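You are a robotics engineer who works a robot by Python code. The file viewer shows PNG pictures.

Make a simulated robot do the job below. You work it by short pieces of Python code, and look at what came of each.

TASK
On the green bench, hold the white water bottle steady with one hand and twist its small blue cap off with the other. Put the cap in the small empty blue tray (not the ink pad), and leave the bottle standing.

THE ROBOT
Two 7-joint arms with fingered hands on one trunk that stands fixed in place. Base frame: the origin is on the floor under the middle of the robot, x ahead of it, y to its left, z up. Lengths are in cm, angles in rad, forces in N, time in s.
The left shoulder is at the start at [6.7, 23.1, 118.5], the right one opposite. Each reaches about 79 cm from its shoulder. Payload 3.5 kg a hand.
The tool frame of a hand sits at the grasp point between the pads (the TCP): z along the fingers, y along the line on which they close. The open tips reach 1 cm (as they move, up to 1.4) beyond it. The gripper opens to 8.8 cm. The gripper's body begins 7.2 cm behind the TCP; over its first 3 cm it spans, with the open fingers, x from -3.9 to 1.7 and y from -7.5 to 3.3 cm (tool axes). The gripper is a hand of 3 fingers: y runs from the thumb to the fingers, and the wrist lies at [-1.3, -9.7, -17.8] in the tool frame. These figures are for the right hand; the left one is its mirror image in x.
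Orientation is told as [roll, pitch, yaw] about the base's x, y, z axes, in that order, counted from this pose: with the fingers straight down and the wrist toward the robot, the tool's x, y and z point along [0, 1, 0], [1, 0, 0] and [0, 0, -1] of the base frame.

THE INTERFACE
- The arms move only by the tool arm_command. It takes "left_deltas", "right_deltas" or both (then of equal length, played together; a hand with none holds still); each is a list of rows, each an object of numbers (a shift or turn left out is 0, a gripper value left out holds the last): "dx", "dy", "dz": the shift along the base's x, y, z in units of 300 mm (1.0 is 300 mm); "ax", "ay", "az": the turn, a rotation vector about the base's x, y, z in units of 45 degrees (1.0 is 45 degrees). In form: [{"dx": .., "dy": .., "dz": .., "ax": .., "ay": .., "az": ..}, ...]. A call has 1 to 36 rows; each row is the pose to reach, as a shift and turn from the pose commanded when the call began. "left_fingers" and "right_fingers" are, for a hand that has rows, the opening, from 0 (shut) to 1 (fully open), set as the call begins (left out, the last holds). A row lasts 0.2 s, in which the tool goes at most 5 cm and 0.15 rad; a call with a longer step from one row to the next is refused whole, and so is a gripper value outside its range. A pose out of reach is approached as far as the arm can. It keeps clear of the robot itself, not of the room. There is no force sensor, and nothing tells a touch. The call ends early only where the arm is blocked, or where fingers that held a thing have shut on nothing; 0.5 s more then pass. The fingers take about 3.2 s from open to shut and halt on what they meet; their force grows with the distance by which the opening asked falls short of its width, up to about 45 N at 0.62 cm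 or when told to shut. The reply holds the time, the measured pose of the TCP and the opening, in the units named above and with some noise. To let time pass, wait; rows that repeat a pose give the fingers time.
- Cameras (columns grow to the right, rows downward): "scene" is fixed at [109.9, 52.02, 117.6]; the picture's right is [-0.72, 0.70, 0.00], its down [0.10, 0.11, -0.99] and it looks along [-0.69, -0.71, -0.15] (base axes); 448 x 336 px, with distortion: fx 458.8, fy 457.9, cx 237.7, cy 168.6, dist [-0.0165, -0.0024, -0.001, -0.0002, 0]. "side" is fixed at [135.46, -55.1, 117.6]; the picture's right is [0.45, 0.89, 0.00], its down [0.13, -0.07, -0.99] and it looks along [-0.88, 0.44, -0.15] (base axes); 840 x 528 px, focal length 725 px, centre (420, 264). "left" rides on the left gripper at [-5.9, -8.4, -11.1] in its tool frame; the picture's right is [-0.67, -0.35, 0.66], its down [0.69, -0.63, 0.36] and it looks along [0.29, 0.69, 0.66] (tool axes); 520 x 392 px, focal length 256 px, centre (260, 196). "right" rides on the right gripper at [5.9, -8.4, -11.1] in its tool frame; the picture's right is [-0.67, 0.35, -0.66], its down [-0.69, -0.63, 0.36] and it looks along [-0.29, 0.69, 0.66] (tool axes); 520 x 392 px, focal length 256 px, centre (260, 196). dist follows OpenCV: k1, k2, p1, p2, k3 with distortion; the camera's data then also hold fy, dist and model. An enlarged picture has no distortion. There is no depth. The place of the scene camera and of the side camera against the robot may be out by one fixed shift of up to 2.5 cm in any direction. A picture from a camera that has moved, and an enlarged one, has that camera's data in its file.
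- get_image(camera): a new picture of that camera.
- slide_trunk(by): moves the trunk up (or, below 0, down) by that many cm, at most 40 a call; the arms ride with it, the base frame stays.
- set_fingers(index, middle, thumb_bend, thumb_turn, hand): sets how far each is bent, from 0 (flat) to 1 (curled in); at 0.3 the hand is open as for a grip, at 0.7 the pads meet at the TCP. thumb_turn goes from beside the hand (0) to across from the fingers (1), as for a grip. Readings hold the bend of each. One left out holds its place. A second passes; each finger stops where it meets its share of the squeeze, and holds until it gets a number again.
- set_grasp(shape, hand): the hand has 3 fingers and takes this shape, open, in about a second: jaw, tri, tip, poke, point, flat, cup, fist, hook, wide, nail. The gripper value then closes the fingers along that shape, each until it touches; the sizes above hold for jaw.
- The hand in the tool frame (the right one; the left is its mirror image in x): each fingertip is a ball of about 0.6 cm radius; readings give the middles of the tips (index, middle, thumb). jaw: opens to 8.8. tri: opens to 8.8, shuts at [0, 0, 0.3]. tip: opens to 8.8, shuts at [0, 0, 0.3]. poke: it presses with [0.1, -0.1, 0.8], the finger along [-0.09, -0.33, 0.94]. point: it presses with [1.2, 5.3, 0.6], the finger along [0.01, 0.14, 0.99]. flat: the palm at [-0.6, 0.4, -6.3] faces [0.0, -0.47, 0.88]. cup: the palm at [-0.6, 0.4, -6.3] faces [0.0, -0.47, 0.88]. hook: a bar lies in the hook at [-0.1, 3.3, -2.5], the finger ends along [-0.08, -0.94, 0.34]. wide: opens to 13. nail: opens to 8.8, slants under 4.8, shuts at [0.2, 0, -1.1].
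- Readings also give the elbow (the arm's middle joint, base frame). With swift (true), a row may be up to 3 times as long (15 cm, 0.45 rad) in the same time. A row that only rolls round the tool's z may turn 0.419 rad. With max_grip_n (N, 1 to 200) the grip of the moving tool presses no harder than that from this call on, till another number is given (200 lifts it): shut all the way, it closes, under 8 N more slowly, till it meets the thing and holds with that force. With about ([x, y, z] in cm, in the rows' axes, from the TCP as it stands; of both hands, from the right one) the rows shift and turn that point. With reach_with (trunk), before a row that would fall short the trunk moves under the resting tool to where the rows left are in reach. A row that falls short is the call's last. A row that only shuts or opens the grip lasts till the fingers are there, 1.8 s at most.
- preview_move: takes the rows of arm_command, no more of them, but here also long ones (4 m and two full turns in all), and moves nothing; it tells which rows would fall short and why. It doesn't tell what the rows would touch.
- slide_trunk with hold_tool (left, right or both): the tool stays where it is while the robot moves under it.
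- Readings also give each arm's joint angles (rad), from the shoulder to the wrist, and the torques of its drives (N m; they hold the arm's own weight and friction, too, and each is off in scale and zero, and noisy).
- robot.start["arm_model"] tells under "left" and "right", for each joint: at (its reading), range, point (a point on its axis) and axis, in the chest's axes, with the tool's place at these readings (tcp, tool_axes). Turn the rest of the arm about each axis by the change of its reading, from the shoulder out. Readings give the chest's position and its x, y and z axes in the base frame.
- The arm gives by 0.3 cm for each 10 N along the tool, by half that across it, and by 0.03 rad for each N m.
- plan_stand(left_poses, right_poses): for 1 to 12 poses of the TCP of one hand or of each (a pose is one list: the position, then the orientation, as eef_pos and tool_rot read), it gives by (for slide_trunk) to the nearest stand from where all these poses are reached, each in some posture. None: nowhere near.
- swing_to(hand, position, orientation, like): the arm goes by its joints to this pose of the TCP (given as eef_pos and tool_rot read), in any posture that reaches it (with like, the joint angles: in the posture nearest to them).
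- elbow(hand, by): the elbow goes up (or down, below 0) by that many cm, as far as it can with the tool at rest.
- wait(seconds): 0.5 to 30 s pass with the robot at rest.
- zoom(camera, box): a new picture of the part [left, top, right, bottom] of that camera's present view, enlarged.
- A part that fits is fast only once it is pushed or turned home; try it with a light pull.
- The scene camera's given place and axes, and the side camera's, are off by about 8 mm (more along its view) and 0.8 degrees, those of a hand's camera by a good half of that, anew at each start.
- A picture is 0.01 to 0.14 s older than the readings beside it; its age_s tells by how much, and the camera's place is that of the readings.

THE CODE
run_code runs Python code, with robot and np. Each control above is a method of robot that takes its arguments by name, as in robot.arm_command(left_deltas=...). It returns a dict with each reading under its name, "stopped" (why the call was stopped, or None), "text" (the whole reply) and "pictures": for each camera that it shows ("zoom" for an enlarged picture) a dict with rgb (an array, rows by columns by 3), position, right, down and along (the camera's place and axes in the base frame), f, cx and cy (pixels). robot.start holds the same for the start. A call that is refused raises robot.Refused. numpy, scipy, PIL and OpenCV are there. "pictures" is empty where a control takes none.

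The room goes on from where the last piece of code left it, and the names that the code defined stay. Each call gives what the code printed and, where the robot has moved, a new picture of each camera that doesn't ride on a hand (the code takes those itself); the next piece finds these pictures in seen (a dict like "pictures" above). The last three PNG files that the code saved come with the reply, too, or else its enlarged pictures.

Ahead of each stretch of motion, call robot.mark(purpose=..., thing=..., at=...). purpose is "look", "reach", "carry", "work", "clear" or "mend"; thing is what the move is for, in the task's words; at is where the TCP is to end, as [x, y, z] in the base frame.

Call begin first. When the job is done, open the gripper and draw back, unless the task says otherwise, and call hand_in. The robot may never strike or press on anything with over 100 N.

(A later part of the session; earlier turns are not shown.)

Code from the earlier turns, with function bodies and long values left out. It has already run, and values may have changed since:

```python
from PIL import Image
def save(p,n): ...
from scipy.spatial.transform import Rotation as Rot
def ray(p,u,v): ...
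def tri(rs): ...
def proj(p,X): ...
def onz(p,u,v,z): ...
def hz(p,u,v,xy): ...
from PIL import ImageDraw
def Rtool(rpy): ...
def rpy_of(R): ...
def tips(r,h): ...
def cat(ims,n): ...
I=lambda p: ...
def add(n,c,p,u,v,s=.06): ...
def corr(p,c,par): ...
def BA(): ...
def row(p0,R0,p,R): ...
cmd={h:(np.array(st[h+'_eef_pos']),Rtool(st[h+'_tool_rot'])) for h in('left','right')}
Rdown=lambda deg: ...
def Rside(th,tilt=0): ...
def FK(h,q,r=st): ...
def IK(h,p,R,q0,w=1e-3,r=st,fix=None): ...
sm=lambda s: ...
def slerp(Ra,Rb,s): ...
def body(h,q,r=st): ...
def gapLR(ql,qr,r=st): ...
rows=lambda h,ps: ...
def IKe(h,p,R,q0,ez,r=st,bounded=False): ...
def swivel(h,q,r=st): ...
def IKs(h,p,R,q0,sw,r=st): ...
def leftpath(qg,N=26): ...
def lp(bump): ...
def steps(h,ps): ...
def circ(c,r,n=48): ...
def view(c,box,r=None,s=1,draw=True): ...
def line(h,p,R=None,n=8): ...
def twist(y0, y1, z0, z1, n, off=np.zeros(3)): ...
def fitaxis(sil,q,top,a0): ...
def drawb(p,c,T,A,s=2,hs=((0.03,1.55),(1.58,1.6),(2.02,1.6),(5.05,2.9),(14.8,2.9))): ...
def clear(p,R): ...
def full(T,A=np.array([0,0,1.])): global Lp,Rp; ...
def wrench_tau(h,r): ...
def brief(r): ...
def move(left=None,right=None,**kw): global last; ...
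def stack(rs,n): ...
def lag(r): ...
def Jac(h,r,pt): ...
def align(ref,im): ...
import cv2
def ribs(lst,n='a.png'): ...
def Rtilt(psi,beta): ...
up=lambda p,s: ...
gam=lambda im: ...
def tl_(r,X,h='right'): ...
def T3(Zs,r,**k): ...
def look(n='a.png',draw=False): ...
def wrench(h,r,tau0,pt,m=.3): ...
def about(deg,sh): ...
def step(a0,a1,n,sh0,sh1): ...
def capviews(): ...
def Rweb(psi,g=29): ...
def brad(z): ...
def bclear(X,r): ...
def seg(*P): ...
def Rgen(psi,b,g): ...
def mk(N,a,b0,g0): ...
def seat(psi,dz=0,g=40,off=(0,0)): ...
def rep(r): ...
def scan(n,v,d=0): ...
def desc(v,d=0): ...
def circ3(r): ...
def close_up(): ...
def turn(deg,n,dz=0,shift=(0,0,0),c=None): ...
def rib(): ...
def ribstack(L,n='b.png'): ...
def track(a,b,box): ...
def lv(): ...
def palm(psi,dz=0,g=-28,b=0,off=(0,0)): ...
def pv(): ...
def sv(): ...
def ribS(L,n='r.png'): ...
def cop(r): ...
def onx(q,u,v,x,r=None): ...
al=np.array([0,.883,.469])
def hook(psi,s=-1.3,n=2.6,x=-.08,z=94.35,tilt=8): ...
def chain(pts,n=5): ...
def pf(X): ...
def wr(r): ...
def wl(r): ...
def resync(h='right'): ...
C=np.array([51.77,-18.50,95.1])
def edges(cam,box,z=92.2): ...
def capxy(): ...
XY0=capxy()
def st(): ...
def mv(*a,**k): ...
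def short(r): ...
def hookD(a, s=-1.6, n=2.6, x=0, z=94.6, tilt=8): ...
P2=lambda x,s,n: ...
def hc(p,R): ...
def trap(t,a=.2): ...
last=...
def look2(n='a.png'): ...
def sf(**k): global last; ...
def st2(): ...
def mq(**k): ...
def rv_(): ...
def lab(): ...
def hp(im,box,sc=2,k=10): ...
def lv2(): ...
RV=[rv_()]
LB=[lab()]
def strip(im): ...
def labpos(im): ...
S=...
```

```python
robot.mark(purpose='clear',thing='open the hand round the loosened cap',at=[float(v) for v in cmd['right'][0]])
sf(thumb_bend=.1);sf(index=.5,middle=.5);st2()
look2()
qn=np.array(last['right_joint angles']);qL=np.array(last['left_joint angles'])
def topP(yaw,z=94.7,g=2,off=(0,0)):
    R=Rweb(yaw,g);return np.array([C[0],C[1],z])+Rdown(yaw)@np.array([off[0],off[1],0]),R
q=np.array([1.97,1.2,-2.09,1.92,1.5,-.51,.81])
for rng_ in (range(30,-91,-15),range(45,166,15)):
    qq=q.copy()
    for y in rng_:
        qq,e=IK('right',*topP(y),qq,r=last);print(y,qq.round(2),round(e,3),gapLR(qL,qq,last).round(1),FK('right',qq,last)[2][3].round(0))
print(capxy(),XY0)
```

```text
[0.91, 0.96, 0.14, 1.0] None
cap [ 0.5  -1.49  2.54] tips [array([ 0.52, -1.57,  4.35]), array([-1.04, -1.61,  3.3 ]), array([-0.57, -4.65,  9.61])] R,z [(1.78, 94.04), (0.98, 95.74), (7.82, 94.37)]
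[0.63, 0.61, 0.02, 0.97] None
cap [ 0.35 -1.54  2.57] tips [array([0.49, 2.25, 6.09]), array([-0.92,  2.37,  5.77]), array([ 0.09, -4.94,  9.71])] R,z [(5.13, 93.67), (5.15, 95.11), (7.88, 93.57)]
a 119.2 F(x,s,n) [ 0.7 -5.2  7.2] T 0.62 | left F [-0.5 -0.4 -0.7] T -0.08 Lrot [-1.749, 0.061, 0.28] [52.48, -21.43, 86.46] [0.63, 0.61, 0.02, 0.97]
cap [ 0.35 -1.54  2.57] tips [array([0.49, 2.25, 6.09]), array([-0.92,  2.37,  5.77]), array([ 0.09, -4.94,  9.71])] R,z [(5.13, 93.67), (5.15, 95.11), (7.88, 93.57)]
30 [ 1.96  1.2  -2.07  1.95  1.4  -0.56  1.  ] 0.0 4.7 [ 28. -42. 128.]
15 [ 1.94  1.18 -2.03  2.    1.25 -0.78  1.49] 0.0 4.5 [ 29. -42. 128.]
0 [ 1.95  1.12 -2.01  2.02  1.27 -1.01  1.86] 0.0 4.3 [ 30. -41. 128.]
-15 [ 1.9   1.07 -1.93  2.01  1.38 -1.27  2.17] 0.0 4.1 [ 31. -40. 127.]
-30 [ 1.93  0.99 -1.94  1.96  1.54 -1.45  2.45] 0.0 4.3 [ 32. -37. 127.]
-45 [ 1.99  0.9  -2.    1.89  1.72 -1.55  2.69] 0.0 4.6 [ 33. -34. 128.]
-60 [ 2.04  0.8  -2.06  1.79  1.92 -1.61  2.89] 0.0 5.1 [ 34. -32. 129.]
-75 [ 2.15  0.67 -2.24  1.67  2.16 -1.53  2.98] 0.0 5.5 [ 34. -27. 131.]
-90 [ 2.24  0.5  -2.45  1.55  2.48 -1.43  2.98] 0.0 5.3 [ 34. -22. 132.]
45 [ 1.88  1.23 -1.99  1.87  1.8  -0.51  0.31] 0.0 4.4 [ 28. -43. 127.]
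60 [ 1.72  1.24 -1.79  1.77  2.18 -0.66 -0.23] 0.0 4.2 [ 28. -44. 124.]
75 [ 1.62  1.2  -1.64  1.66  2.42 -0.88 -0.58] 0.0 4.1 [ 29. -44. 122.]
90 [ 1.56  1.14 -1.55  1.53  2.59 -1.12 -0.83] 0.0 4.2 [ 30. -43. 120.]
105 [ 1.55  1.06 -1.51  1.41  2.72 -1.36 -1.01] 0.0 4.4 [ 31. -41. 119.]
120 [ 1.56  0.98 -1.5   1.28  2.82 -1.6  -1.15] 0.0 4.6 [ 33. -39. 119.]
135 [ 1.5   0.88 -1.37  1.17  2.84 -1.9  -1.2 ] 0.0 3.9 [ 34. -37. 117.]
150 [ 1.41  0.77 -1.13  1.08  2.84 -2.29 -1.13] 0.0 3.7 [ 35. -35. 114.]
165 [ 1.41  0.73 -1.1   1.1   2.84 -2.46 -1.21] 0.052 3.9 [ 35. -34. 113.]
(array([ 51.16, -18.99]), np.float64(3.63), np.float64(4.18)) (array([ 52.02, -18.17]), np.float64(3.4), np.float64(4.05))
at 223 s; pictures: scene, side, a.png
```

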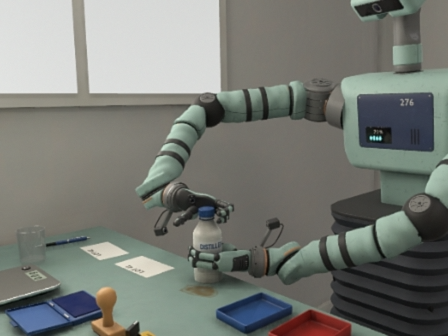

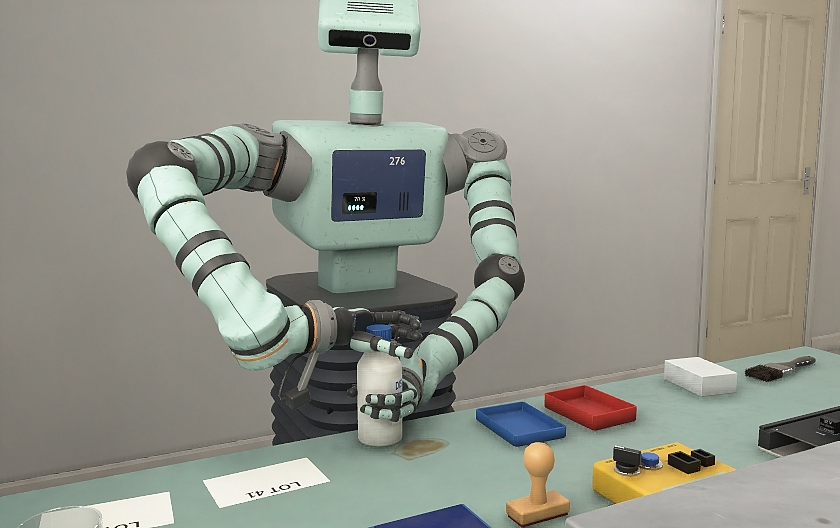

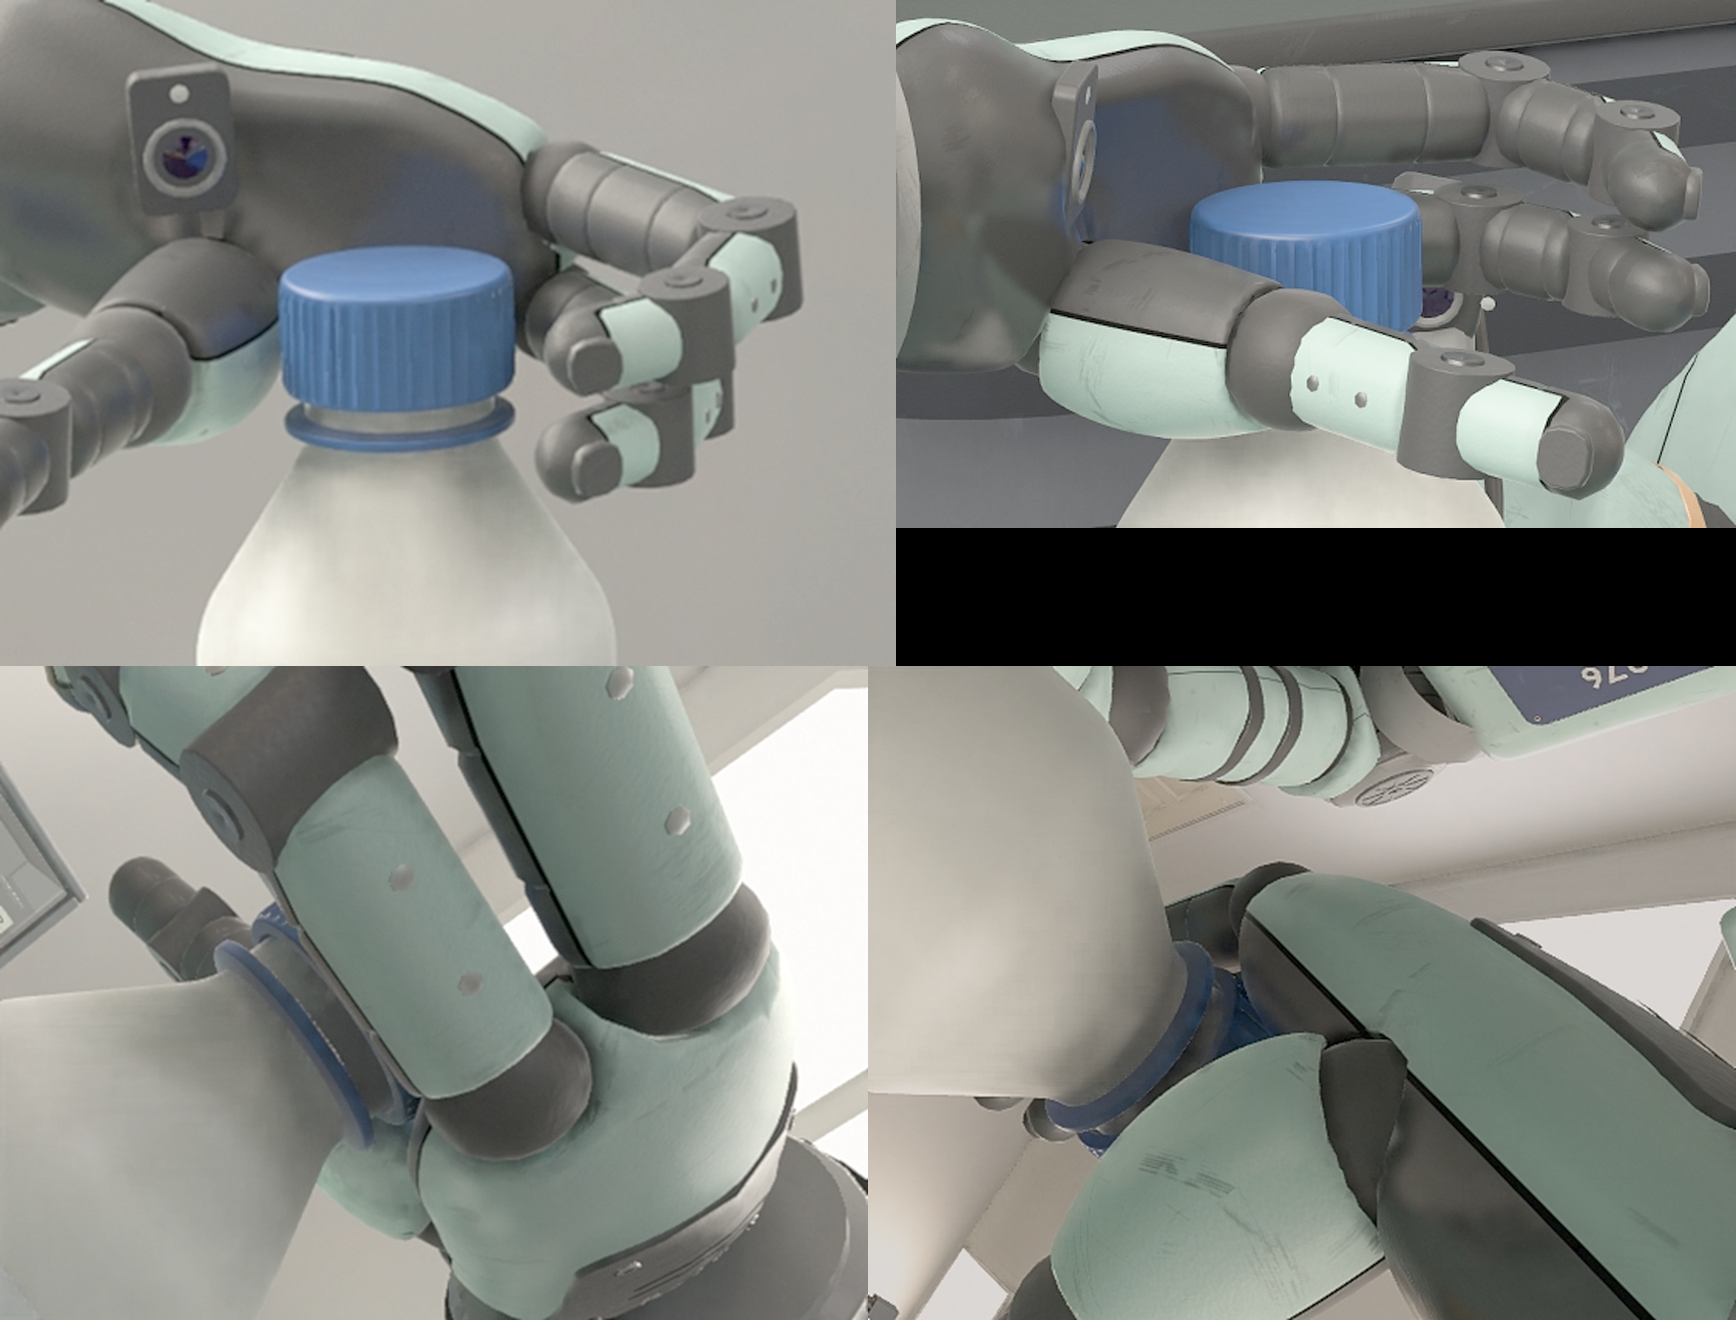

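```python
Y0_=-45;pE,RE=topP(Y0_,z=94.72);p0,R0_=cmd['right'];locE=P2(0,-1.6,3.3)
print(np.degrees(Rot.from_matrix(RE@R0_.T).as_rotvec()))
c0=p0+R0_@locE;c1=pE+RE@locE;cm=np.array([C[0],C[1],0]);print(c0,c1)
N=32;ps=[]
for i in range(1,N+1):
    t=i/N;R=slerp(R0_,RE,float(trap((t-.06)/.88,.13)));c=c0+(cm-c0)*sm(min(1,t/.08))+(c1-cm)*sm(t)
    c[2]=c0[2]+(c1[2]+1.8-c0[2])*sm(min(1,t/.3))-1.8*sm(max(0,(t-.8)/.2))
    ps.append((c-R@locE,R))
q=qn.copy();CAM=np.array([[5.9,-8.4,-11.1]])
for p,R in ps:
    q,e=IK('right',p,R,q,r=last);print(p.round(1),hc(p,R),round(bclear(p+CAM@R.T,2),1),q.round(2),round(e,3),gapLR(qL,q,last).round(1))
print(steps('right',ps))
print(robot.preview_move(right_deltas=rows('right',ps+[topP(y) for y in (0,45,90,120)]))['text'])
```

```text
[-67.12 -92.82 128.78]
[ 52.46 -18.12  94.39] [ 51.66 -18.39  99.16]
[ 54.4 -14.4  94.1] [0.93, 0.71, -0.13] 5.6 [ 1.44  0.99 -1.93  1.23 -2.22 -1.5   2.98] 0.0 4.4
[ 54.  -14.6  94.6] [1.24, 0.78, 0.32] 5.7 [ 1.45  1.01 -1.93  1.26 -2.22 -1.49  2.98] 0.0 5.0
[ 53.8 -14.6  95.4] [1.31, 0.84, 0.52] 5.8 [ 1.47  1.03 -1.94  1.28 -2.23 -1.5   2.98] 0.0 5.2
[ 53.7 -14.5  96.3] [1.49, 1.31, 0.81] 6.2 [ 1.53  1.02 -2.    1.27 -2.22 -1.53  2.98] 0.0 5.3
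[ 53.5 -14.4  97.3] [1.93, 2.2, 1.46] 6.8 [ 1.6   1.01 -2.07  1.26 -2.21 -1.59  2.98] 0.0 5.4
[ 53.1 -14.3  98.2] [2.41, 3.28, 2.18] 7.8 [ 1.67  0.98 -2.13  1.23 -2.22 -1.66  2.98] 0.0 5.4
[ 52.8 -14.2  99. ] [2.88, 4.32, 2.85] 8.1 [ 1.72  0.96 -2.17  1.2  -2.25 -1.73  2.98] 0.0 5.4
[ 52.5 -14.2  99.5] [3.17, 5.2, 3.4] 8.7 [ 1.76  0.93 -2.18  1.17 -2.3  -1.78  2.98] 0.0 5.3
[ 52.1 -14.2  99.8] [3.22, 5.81, 3.73] 9.3 [ 1.79  0.91 -2.19  1.14 -2.35 -1.83  2.97] 0.0 5.2
[ 51.8 -14.2  99.6] [2.91, 6.11, 3.77] 9.8 [ 1.82  0.88 -2.2   1.12 -2.41 -1.86  2.94] 0.0 4.9
[ 51.5 -14.3  99.4] [2.53, 6.34, 3.77] 10.3 [ 1.84  0.86 -2.22  1.11 -2.47 -1.88  2.9 ] 0.0 4.6
[ 51.3 -14.4  99.2] [2.16, 6.57, 3.81] 10.8 [ 1.87  0.84 -2.23  1.1  -2.54 -1.89  2.86] 0.0 4.5
[ 51.  -14.5  99. ] [1.77, 6.8, 3.88] 11.2 [ 1.9   0.82 -2.24  1.11 -2.62 -1.88  2.8 ] 0.0 4.6
[ 50.8 -14.7  98.7] [1.38, 7.02, 3.98] 11.6 [ 1.93  0.8  -2.25  1.12 -2.71 -1.86  2.75] 0.0 4.7
[ 50.6 -14.9  98.5] [1.0, 7.13, 4.12] 12.1 [ 1.97  0.79 -2.27  1.15 -2.8  -1.83  2.68] 0.0 5.1
[ 50.5 -15.1  98.3] [0.58, 7.09, 4.27] 12.4 [ 2.03  0.75 -2.35  1.18 -2.84 -1.77  2.58] 0.0 5.5
[ 50.3 -15.4  98. ] [0.21, 7.0, 4.45] 12.8 [ 2.11  0.69 -2.49  1.22 -2.84 -1.68  2.44] 0.0 5.4
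[ 50.3 -15.7  97.8] [-0.13, 6.87, 4.65] 13.1 [ 2.14  0.63 -2.55  1.21 -2.84 -1.68  2.35] 0.046 5.2
[ 50.2 -16.   97.6] [-0.43, 6.7, 4.87] 13.3 [ 2.12  0.6  -2.55  1.15 -2.84 -1.75  2.32] 0.133 5.1
[ 50.3 -16.2  97.4] [-0.53, 6.5, 5.09] 13.5 [ 2.1   0.56 -2.55  1.09 -2.84 -1.81  2.29] 0.22 5.1
[ 50.3 -16.5  97.2] [-0.59, 6.27, 5.33] 13.7 [ 2.08  0.53 -2.55  1.03 -2.84 -1.88  2.26] 0.308 5.2
[ 50.4 -16.9  97. ] [-0.6, 6.01, 5.56] 13.8 [ 2.06  0.49 -2.55  0.97 -2.84 -1.95  2.24] 0.397 5.3
[ 50.5 -17.2  96.9] [-0.57, 5.72, 5.8] 13.9 [ 2.03  0.46 -2.55  0.91 -2.84 -2.01  2.21] 0.485 5.5
[ 50.7 -17.4  96.7] [-0.49, 5.4, 6.04] 13.9 [ 2.01  0.42 -2.55  0.84 -2.84 -2.08  2.19] 0.574 5.8
[ 50.9 -17.7  96.6] [-0.37, 5.06, 6.28] 13.8 [ 1.98  0.39 -2.55  0.76 -2.84 -2.15  2.17] 0.661 5.5
[ 51.1 -18.   96.5] [-0.02, 4.67, 6.48] 13.7 [ 1.95  0.34 -2.55  0.67 -2.84 -2.22  2.15] 0.748 5.2
[ 51.4 -18.2  96.3] [0.32, 4.16, 6.48] 13.4 [ 1.9   0.28 -2.55  0.53 -2.84 -2.33  2.14] 0.829 4.8
[ 51.6 -18.4  95.9] [0.54, 3.66, 6.27] 12.9 [ 1.7   0.09 -2.55  0.05 -2.84 -2.65  2.21] 0.868 4.2
[ 51.7 -18.5  95.5] [0.7, 3.24, 5.93] 12.5 [ 1.7   0.09 -2.55  0.05 -2.84 -2.64  2.18] 0.896 3.8
[ 51.8 -18.5  95.1] [0.76, 2.97, 5.57] 12.1 [ 1.69  0.09 -2.55  0.05 -2.84 -2.63  2.17] 0.906 3.4
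[ 51.8 -18.5  94.8] [0.76, 2.84, 5.27] 11.9 [ 1.68  0.09 -2.55  0.05 -2.84 -2.62  2.17] 0.906 3.1
[ 51.8 -18.5  94.7] [0.76, 2.79, 5.15] 11.8 [ 1.68  0.1  -2.55  0.05 -2.84 -2.62  2.16] 0.906 3.0
(np.float64(1.0022057094911183), 0.12278236968078064)
right hand would fall short: row 19, 20, 21, 22, 23, 24, 25, 26, 27, 28, 29, 30, 31, 32, 33 (row 19: joint 3, 5 at its end (1 is at the shoulder); short by 0.5 cm and 0.14 rad; another posture of the arm reaches the last pose; with reach_with the robot looks for a place from which the rows are in reach)
right fingertips at the last pose, as now bent (base frame): [[50.4, -17.1, 95.1], [51.5, -16.1, 95.3], [54.9, -23.9, 95.5]]
at 223 s; pictures: scene, side
```

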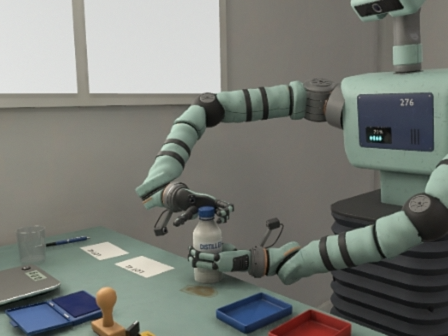

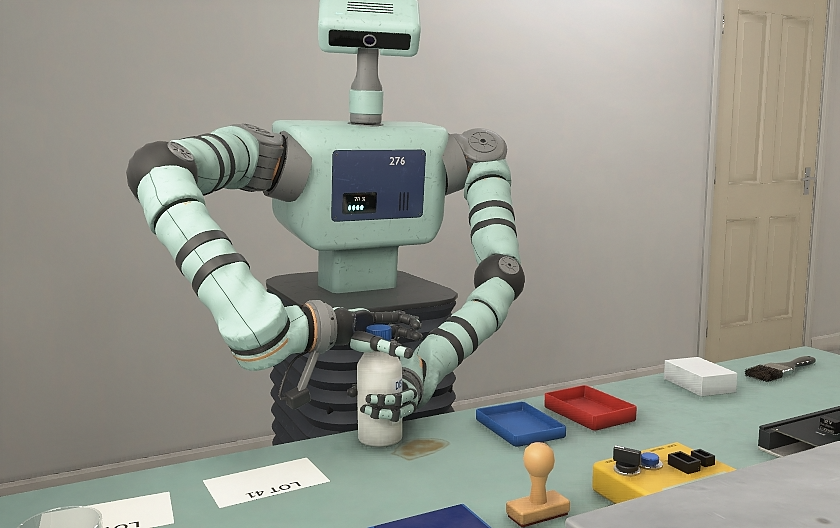

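```python
Rz=lambda d:Rot.from_rotvec([0,0,np.radians(d)]).as_matrix()
a0_=np.degrees(np.arctan2((R0_@al)[1],(R0_@al)[0]));print(a0_)
N=32;ps=[]
for i in range(1,N+1):
    t=i/N;u=float(trap((t-.08)/.9,.13));s_=float(trap((t-.2)/.72,.3))
    R=Rz(a0_+(Y0_-a0_)*u)@slerp(Rz(-a0_)@R0_,Rweb(0,2),s_);c=c0+(cm-c0)*sm(min(1,t/.08))+(c1-cm)*sm(t)
    c[2]=c0[2]+(c1[2]+1.5-c0[2])*sm(np.clip((t-.02)/.33,0,1))-1.5*sm(max(0,(t-.8)/.2))
    ps.append((c-R@locE,R))
q=qn.copy()
for p,R in ps:
    q,e=IK('right',p,R,q,r=last);print(p.round(1),hc(p,R),round(bclear(p+CAM@R.T,2),1),q.round(2),round(e,3),gapLR(qL,q,last).round(1))
print(steps('right',ps))
print(robot.preview_move(right_deltas=rows('right',ps+[topP(y) for y in (0,45,90,120)]))['text'])
```

```text
119.02527007971236
[ 54.4 -14.4  93.9] [0.93, 0.71, -0.17] 5.6 [ 1.43  0.99 -1.93  1.22 -2.22 -1.5   2.98] 0.0 4.3
[ 54.  -14.6  94.1] [1.24, 0.78, 0.3] 5.7 [ 1.44  1.01 -1.93  1.25 -2.22 -1.5   2.97] 0.0 4.6
[ 53.9 -14.6  94.7] [1.31, 0.8, 0.42] 5.8 [ 1.45  1.02 -1.93  1.27 -2.23 -1.48  2.97] 0.0 4.9
[ 54.  -14.7  95.4] [1.32, 0.82, 0.52] 5.8 [ 1.46  1.05 -1.93  1.31 -2.22 -1.44  2.95] 0.0 5.4
[ 54.2 -14.8  96.2] [1.53, 1.12, 0.79] 5.9 [ 1.48  1.09 -1.94  1.39 -2.22 -1.34  2.9 ] 0.0 5.9
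[ 54.5 -15.1  97.1] [2.03, 1.71, 1.38] 6.0 [ 1.5   1.14 -1.93  1.48 -2.2  -1.21  2.81] 0.0 5.9
[ 54.9 -15.4  97.9] [2.7, 2.43, 2.11] 6.3 [ 1.51  1.2  -1.92  1.59 -2.15 -1.05  2.69] 0.0 5.9
[ 55.2 -15.8  98.7] [3.39, 3.17, 2.88] 6.7 [ 1.51  1.26 -1.89  1.7  -2.08 -0.89  2.55] 0.0 6.0
[ 55.5 -16.2  99.2] [4.02, 3.79, 3.59] 7.2 [ 1.49  1.31 -1.85  1.8  -1.97 -0.72  2.38] 0.0 6.3
[ 55.7 -16.7  99.6] [4.49, 4.23, 4.17] 7.3 [ 1.46  1.35 -1.78  1.9  -1.77 -0.56  2.15] 0.0 6.6
[ 55.9 -17.2  99.5] [4.73, 4.42, 4.53] 7.5 [ 1.47  1.36 -1.77  1.98 -1.38 -0.48  1.8 ] 0.0 7.0
[ 55.9 -17.8  99.3] [4.7, 4.37, 4.73] 7.7 [ 1.58  1.35 -1.89  2.05 -0.92 -0.54  1.49] 0.0 7.4
[ 55.8 -18.3  98.9] [4.4, 4.22, 4.93] 8.1 [ 1.68  1.33 -1.98  2.1  -0.53 -0.64  1.32] 0.0 8.1
[ 55.6 -18.8  98.6] [4.06, 4.04, 5.15] 8.4 [ 1.77  1.29 -2.05  2.14 -0.22 -0.76  1.26] 0.0 9.0
[ 55.4 -19.3  98.3] [3.71, 3.83, 5.36] 8.8 [ 1.83  1.25 -2.08  2.17  0.05 -0.87  1.26] 0.0 8.3
[ 55.  -19.6  97.9] [3.37, 3.63, 5.55] 9.2 [ 1.87  1.22 -2.08  2.18  0.28 -0.98  1.29] 0.0 7.6
[ 54.6 -19.9  97.6] [3.03, 3.47, 5.74] 9.6 [ 1.9   1.18 -2.07  2.18  0.49 -1.07  1.35] 0.0 7.1
[ 54.2 -20.1  97.3] [2.69, 3.33, 5.91] 10.0 [ 1.93  1.15 -2.06  2.17  0.67 -1.14  1.43] 0.0 6.9
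[ 53.7 -20.2  97.1] [2.37, 3.23, 6.06] 10.4 [ 1.95  1.12 -2.04  2.15  0.83 -1.2   1.51] 0.0 7.0
[ 53.3 -20.2  96.9] [2.06, 3.17, 6.2] 10.8 [ 1.96  1.09 -2.03  2.12  0.98 -1.25  1.61] 0.0 7.1
[ 52.8 -20.   96.7] [1.77, 3.14, 6.33] 11.2 [ 1.97  1.07 -2.02  2.09  1.11 -1.28  1.7 ] 0.0 6.7
[ 52.5 -19.8  96.5] [1.52, 3.16, 6.43] 11.6 [ 1.98  1.06 -2.    2.07  1.22 -1.3   1.81] 0.0 6.4
[ 52.2 -19.5  96.4] [1.3, 3.21, 6.52] 12.0 [ 1.98  1.05 -1.98  2.04  1.31 -1.33  1.91] 0.0 6.2
[ 52.  -19.3  96.3] [1.14, 3.29, 6.58] 12.3 [ 1.97  1.04 -1.97  2.02  1.39 -1.36  2.03] 0.0 6.0
[ 51.8 -19.   96.3] [1.04, 3.37, 6.62] 12.6 [ 1.98  1.03 -1.96  2.    1.46 -1.39  2.15] 0.0 5.9
[ 51.8 -18.8  96.2] [0.97, 3.44, 6.63] 12.7 [ 1.98  1.01 -1.96  1.98  1.52 -1.42  2.27] 0.0 5.7
[ 51.8 -18.6  96. ] [0.87, 3.4, 6.48] 12.7 [ 1.99  0.99 -1.97  1.96  1.58 -1.45  2.4 ] 0.0 5.4
[ 51.8 -18.5  95.7] [0.79, 3.27, 6.18] 12.6 [ 2.    0.96 -1.99  1.94  1.63 -1.48  2.52] 0.0 5.3
[ 51.8 -18.5  95.4] [0.76, 3.1, 5.83] 12.3 [ 2.01  0.93 -2.    1.92  1.68 -1.5   2.61] 0.0 5.1
[ 51.8 -18.5  95.1] [0.76, 2.94, 5.5] 12.1 [ 2.01  0.9  -2.01  1.9   1.71 -1.52  2.66] 0.0 4.9
[ 51.8 -18.5  94.8] [0.76, 2.83, 5.25] 11.9 [ 2.01  0.89 -2.02  1.89  1.72 -1.53  2.69] 0.0 4.7
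[ 51.8 -18.5  94.7] [0.76, 2.79, 5.15] 11.8 [ 2.01  0.89 -2.02  1.89  1.72 -1.53  2.69] 0.0 4.6
(np.float64(0.9995384058881637), 0.16456146330617777)
right hand would fall short: row 28, 29, 30, 31, 32, 33 (row 28: joint 3, 5 at its end (1 is at the shoulder); short by 0.2 cm and 1.379 rad; another posture of the arm reaches the last pose; with reach_with the robot looks for a place from which the rows are in reach)
right fingertips at the last pose, as now bent (base frame): [[50.4, -17.1, 95.1], [51.5, -16.1, 95.3], [54.9, -23.9, 95.5]]
at 223 s; pictures: scene, side
```

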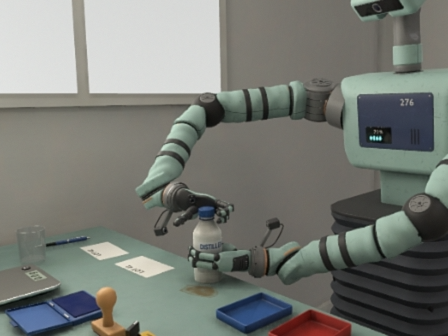

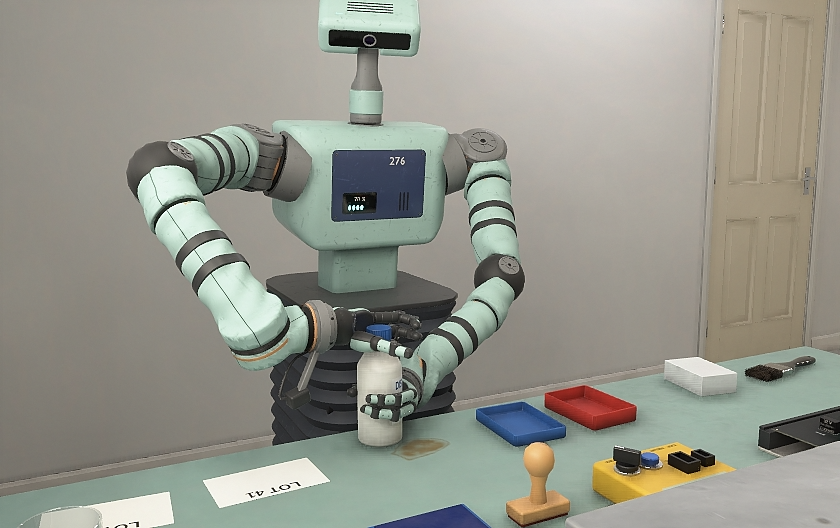

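```python
N=36;ps=[]
for i in range(1,N+1):
    t=i/N;u=float(trap((t-.08)/.9,.13));s_=float(trap((t-.2)/.72,.3))
    R=Rz(a0_+(Y0_-a0_)*u)@slerp(Rz(-a0_)@R0_,Rweb(0,2),s_);c=c0+(cm-c0)*sm(min(1,t/.08))+(c1-cm)*sm(t)
    c[2]=c0[2]+(c1[2]+1.5-c0[2])*sm(np.clip((t-.02)/.33,0,1))-1.5*sm(max(0,(t-.8)/.2))
    ps.append((c-R@locE,R))
print(steps('right',ps))
robot.mark(purpose='reach',thing='the loosened blue cap, from above',at=[float(v) for v in pE])
move(right=ps[:10])
t_=robot.preview_move(right_deltas=rows('right',ps[10:]))['text'];print(t_)
if 'every row' in t_:
    move(right=ps[10:],right_fingers=.52);print(last['right_shape'],last['right_bend'])
    tau0=np.array(last['right_joint torques']);st();look('a.png',draw=True)
```

```text
(np.float64(0.8821025836573207), 0.14628191924974857)
left [52.47, -21.46, 86.45] [-1.749, 0.061, 0.28] 3.03 [[-0.61, 1.75, 0.0], [0.96, 1.25, 0.06], [-0.29, -1.9, -0.13]] [9.0, -1.27, 1.84, 1.41, 0.31, 0.55, -0.09]
right [55.71, -16.12, 99.56] [-1.404, -0.075, 2.045] 7.6 [[0.51, 2.8, 0.38], [-0.88, 2.78, 0.36], [0.04, -6.34, -0.46]] [12.27, 6.12, 5.95, -0.21, 0.17, -0.49, -0.05]
[1.501, 1.311, -1.843, 1.805, -2.007, -0.721, 2.426] 225.0 None
every row is in reach
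right fingertips at the last pose, as now bent (base frame): [[54.1, -20.0, 94.5], [53.1, -21.0, 94.6], [47.4, -13.9, 95.6]]
left [52.48, -21.47, 86.46] [-1.749, 0.064, 0.277] 3.03 [[-0.61, 1.75, 0.0], [0.96, 1.25, 0.06], [-0.29, -1.9, -0.13]] [8.36, -0.38, 1.73, 1.29, 0.34, 0.5, -0.07]
right [51.88, -18.42, 94.94] [0.002, 0.03, -0.785] 4.62 [[0.77, 2.97, 0.32], [-0.74, 2.89, 0.37], [-0.01, -2.98, 0.3]] [14.5, 4.04, 5.26, -1.29, -0.31, -0.25, -0.01]
[1.902, 0.927, -1.871, 1.897, 1.724, -1.672, 2.719] 230.4 None
tri [0.49, 0.49, 0.48, 1.0]
>> yaw -45 cap [-0.17 -0.05] moved [-0.04 -0.04] 3.4 4.04 F [0. 0. 0.] T 0.0 tips [[0.77, 2.97, 0.32], [-0.74, 2.89, 0.37], [-0.01, -2.98, 0.3]] (array([0.17, 0.02]), 3.01)
at 230 s; pictures: scene, side, a.png
```

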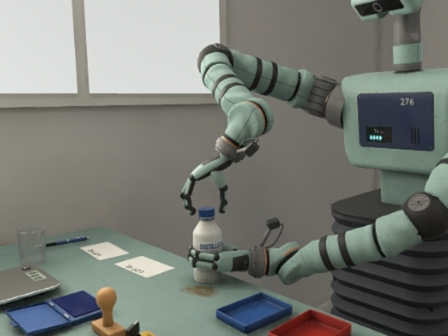

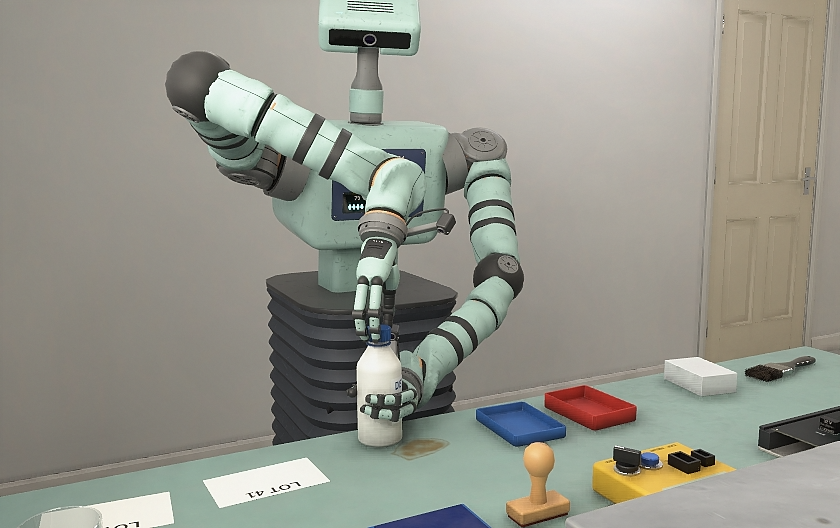

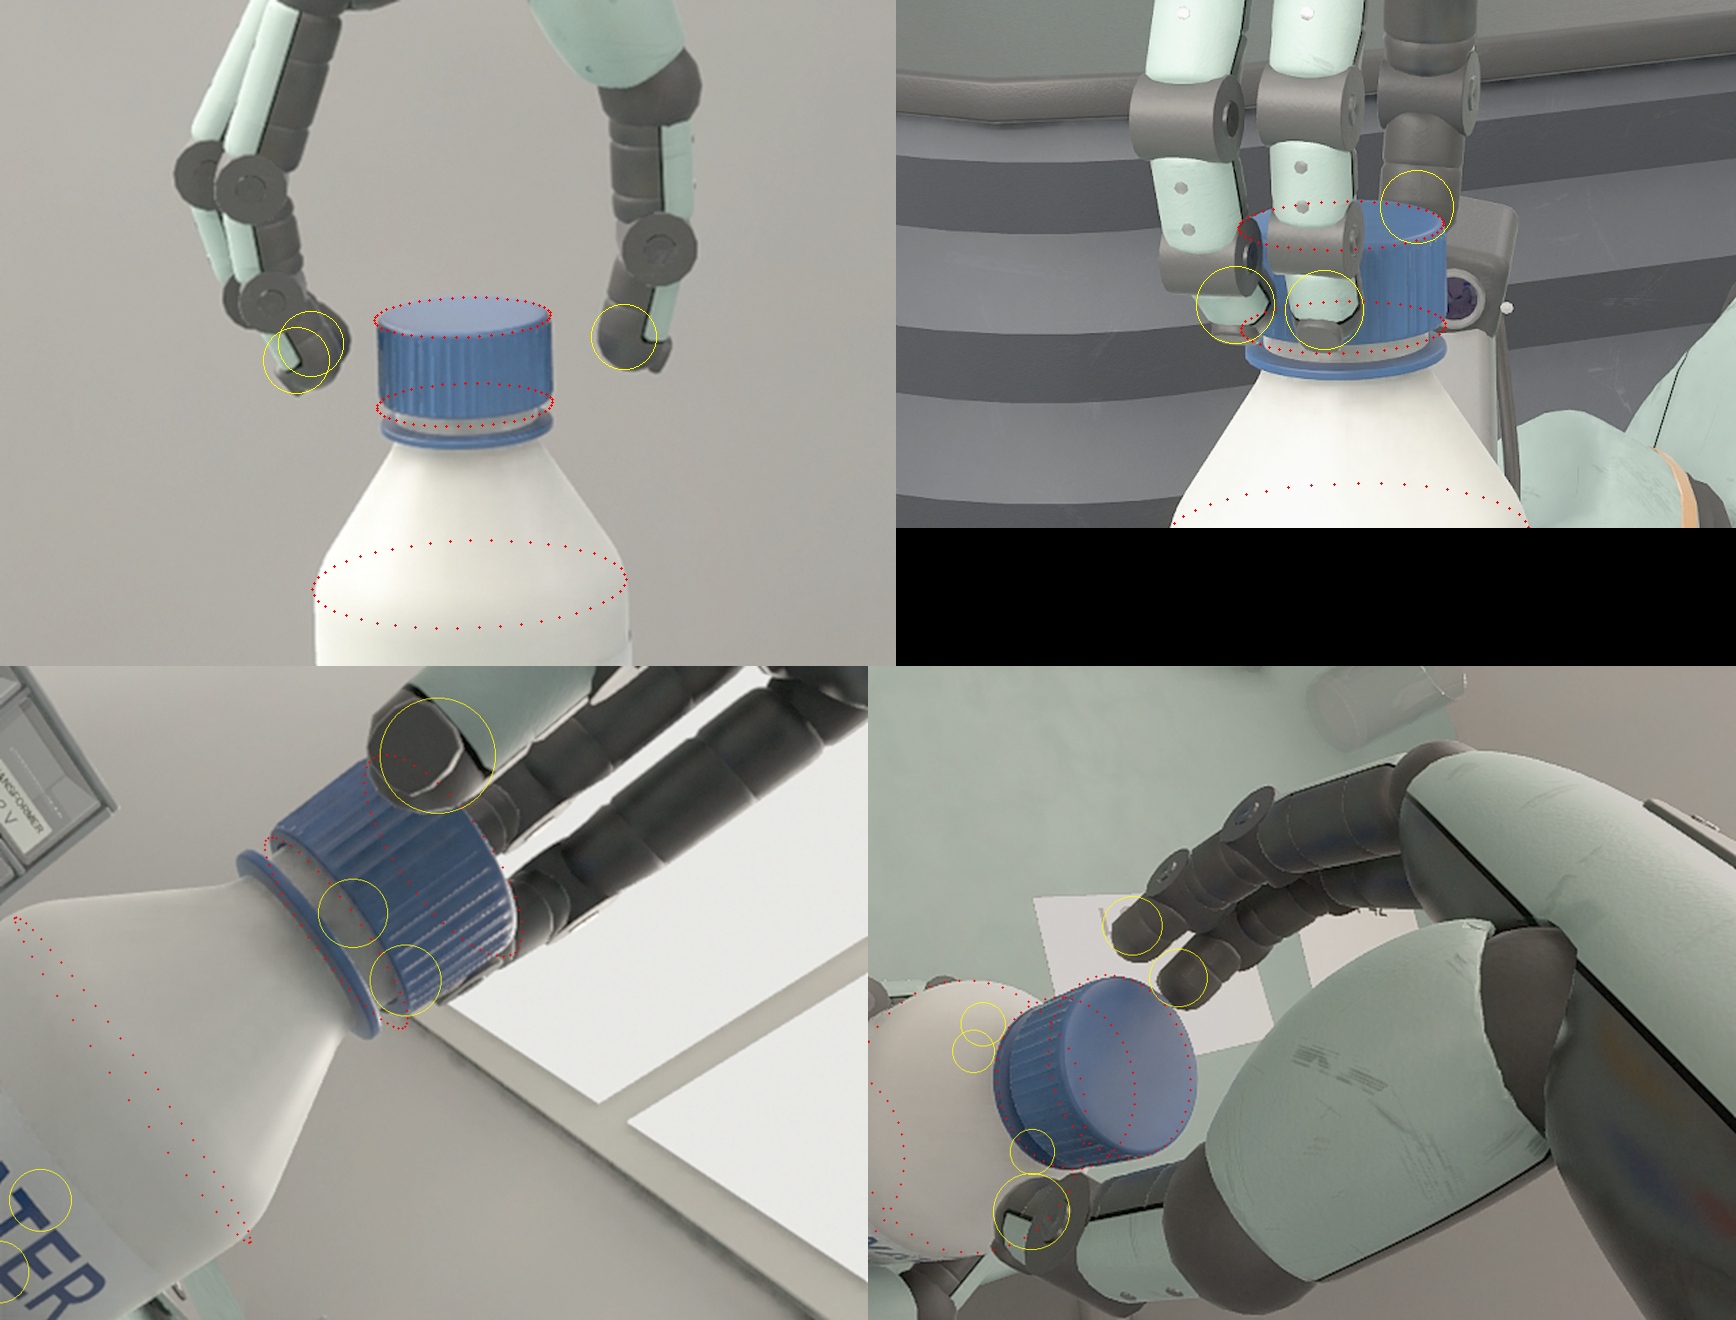

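```python
robot.mark(purpose='work',thing='unscrew the blue cap',at=[float(C[0]),float(C[1]),94.8])
p,R=cmd['right']
mv(right=[(p+[-.05,-.05,-.12],R)],right_fingers=0,max_grip_n=12)
if last['right_finger_gap']>3.2: mv(right=[cmd['right']])
def capv():return view('scene',[192,202,222,224],s=2,draw=False)[1]
CV=[capv()]
ps=turn(165,21,dz=.18);print(steps('right',ps));t_=robot.preview_move(right_deltas=rows('right',ps))['text'];print(t_,last['right_finger_gap'])
if 'every row' in t_ and last['right_finger_gap']<3.2:
    mv(right=ps);CV.append(capv());brief(last)
cat([gam(c_) for c_ in CV],'a.png')
```

```text
>> yaw -45 cap [-0.05  0.05] moved [-0.03 -0.04] 3.4 4.03 F [-0.4 -0.3 -0.7] T -0.02 tips [[0.68, 2.34, 0.28], [-0.73, 2.32, 0.21], [-0.05, -2.39, 0.23]] (array([0.01, 0.02]), 2.41)
>> yaw -45 cap [-0.06  0.02] moved [-0.03 -0.04] 3.4 4.04 F [-0.3 -1.  -1.4] T -0.11 tips [[0.75, 1.88, 0.29], [-0.63, 1.86, 0.29], [0.01, -1.82, 0.18]] (array([0.09, 0.09]), 1.91)
(np.float64(0.013582567202248203), 0.1439896632895325)
every row is in reach
right fingertips at the last pose, as now bent (base frame): [[50.3, -17.1, 94.6], [51.5, -16.4, 94.6], [52.7, -19.9, 94.9]] 2.68
>> yaw 120 cap [0.17 0.15] moved [0.07 0.07] 3.43 4.07 F [-0.5  0.9 -1.9] T -0.06 tips [[0.81, 1.77, 0.41], [-0.66, 1.85, 0.25], [0.22, -1.92, 0.21]] (array([-0.02,  0.01]), 1.95)
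left [52.54, -21.46, 86.31] [-1.747, 0.073, 0.281] 3.05 [[-0.87, 1.93, 0.07], [0.96, 1.25, 0.06], [-0.31, -1.77, -0.07]] [10.22, -1.22, 2.3, 2.39, -0.19, 0.03, -0.07]
right [51.89, -18.51, 94.92] [-0.002, 0.029, 2.095] 2.37 [[0.81, 1.77, 0.41], [-0.66, 1.85, 0.25], [0.22, -1.92, 0.21]] [16.45, 6.01, 5.18, -0.53, 0.08, 0.13, 0.02]
[1.47, 0.969, -1.335, 1.29, 2.749, -1.682, -1.059] 236.7 None
at 237 s; pictures: scene, side, a.png
```

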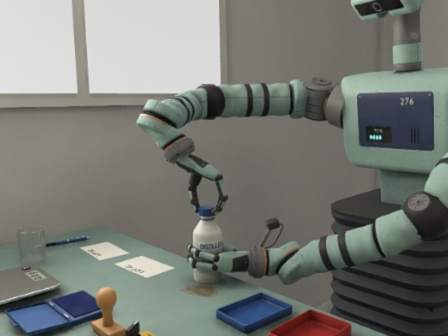

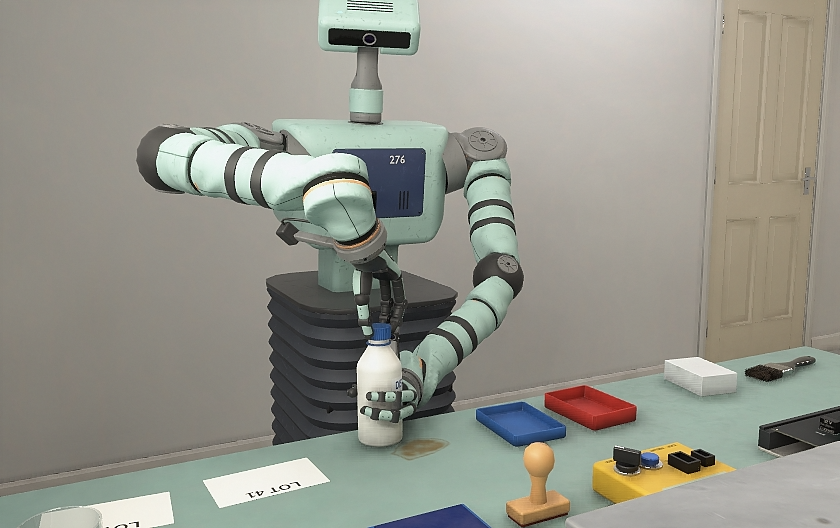

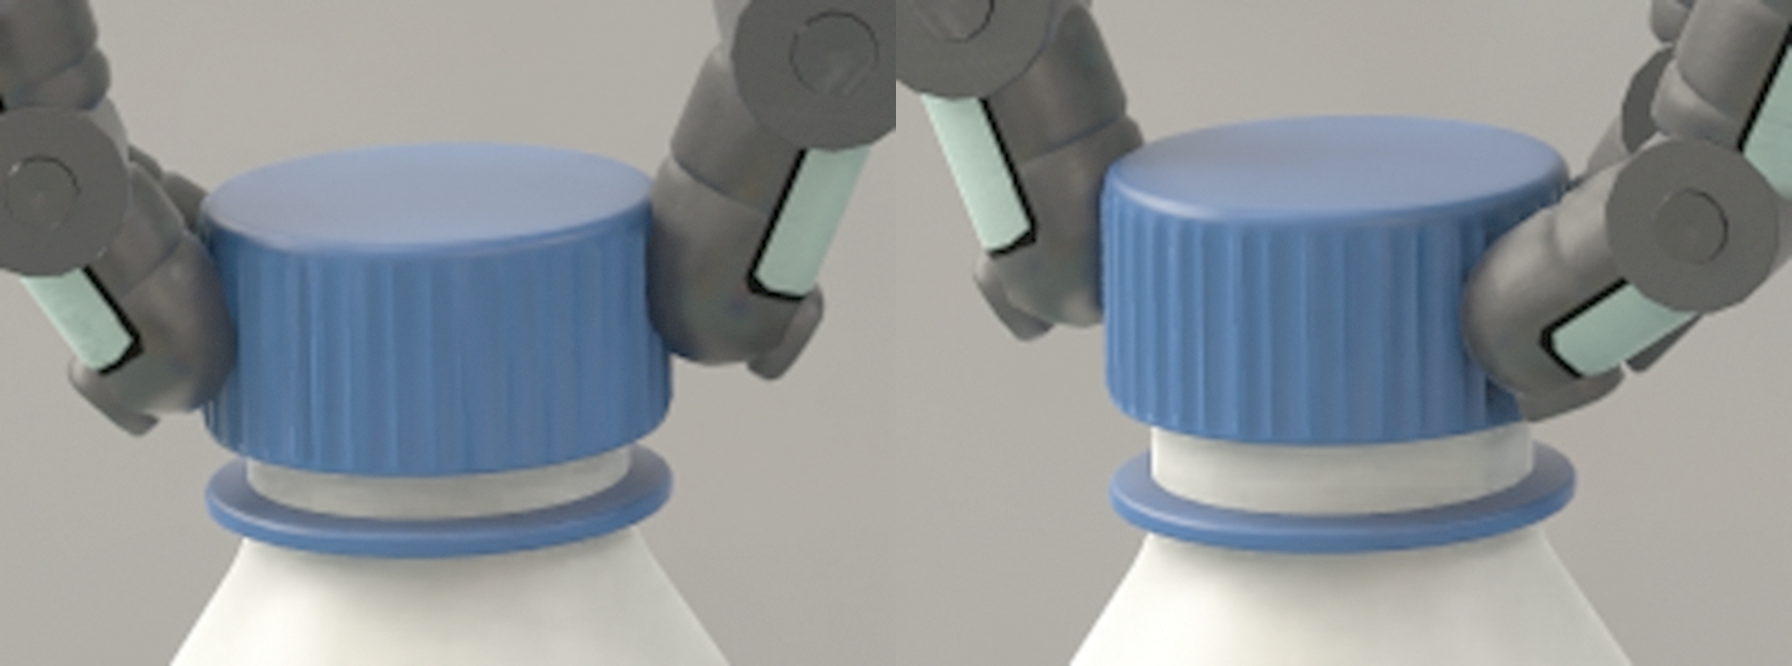

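```python
def regrip(z,y0=-45):
    robot.mark(purpose='reach',thing='grip the blue cap anew for the next stroke',at=[float(C[0]),float(C[1]),float(z)])
    y1=np.degrees(rpy_of(cmd['right'][1])[2]);n=int(np.ceil(abs(y1-y0)/8.3))+1
    mv(right=[cmd['right']],right_fingers=.47)
    if last['right_finger_gap']<3.7: mv(right=[cmd['right']])
    mv(right=turn(y0-y1,n,dz=z-cmd['right'][0][2]))
    robot.mark(purpose='work',thing='unscrew the blue cap',at=[float(C[0]),float(C[1]),float(z)+.2])
    mv(right=[cmd['right']],right_fingers=0,max_grip_n=11)
    if last['right_finger_gap']>3.0: mv(right=[cmd['right']])
regrip(94.7)
CV=[capv()]
if last['right_finger_gap']<3.2:
    mv(right=turn(165,21,dz=.3));CV.append(capv());brief(last)
cat([gam(c_) for c_ in CV],'a.png')
```

```text
>> yaw 120 cap [0.14 0.08] moved [0.01 0.02] 3.39 4.04 F [-0.8  1.1 -3.7] T -0.03 tips [[0.73, 2.71, 0.38], [-0.77, 2.59, 0.41], [-0.01, -2.78, 0.37]] (array([ 0.19, -0.01]), 2.77)
>> yaw -45 cap [ 0.05 -0.  ] moved [ 0.01 -0.01] 3.38 4.03 F [-0.8 -0.3 -1.3] T -0.09 tips [[0.73, 2.71, 0.38], [-0.77, 2.59, 0.41], [-0.01, -2.78, 0.37]] (array([ 0.19, -0.01]), 2.77)
>> yaw -45 cap [-0.38 -0.02] moved [-0.42 -0.  ] 3.39 3.37 F [-1.3 -2.2 -3.4] T 0.02 tips [[0.85, 1.8, 0.28], [-0.8, 1.71, 0.27], [-0.01, -1.91, 0.26]] (array([0.12, 0.01]), 1.93)
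>> yaw 120 cap [ 0.18 -0.01] moved [0.05 0.01] 3.41 4.03 F [-0.8  1.8 -2.5] T -0.05 tips [[0.76, 1.77, 0.39], [-0.66, 1.71, 0.4], [0.12, -2.07, 0.21]] (array([ 0.13, -0.1 ]), 1.97)
left [52.51, -21.47, 86.47] [-1.75, 0.054, 0.277] 3.01 [[-0.38, 1.91, -0.03], [1.06, 1.31, -0.08], [-0.19, -1.81, -0.09]] [8.13, -0.48, 1.37, 1.47, 0.43, 0.87, -0.02]
right [51.86, -18.4, 95.27] [0.0, 0.029, 2.092] 2.26 [[0.76, 1.77, 0.39], [-0.66, 1.71, 0.4], [0.12, -2.07, 0.21]] [16.1, 6.17, 5.93, 0.33, 0.22, 0.3, 0.01]
[1.435, 0.96, -1.264, 1.286, 2.723, -1.724, -1.018] 249.2 None
at 249 s; pictures: scene, side, a.png
```

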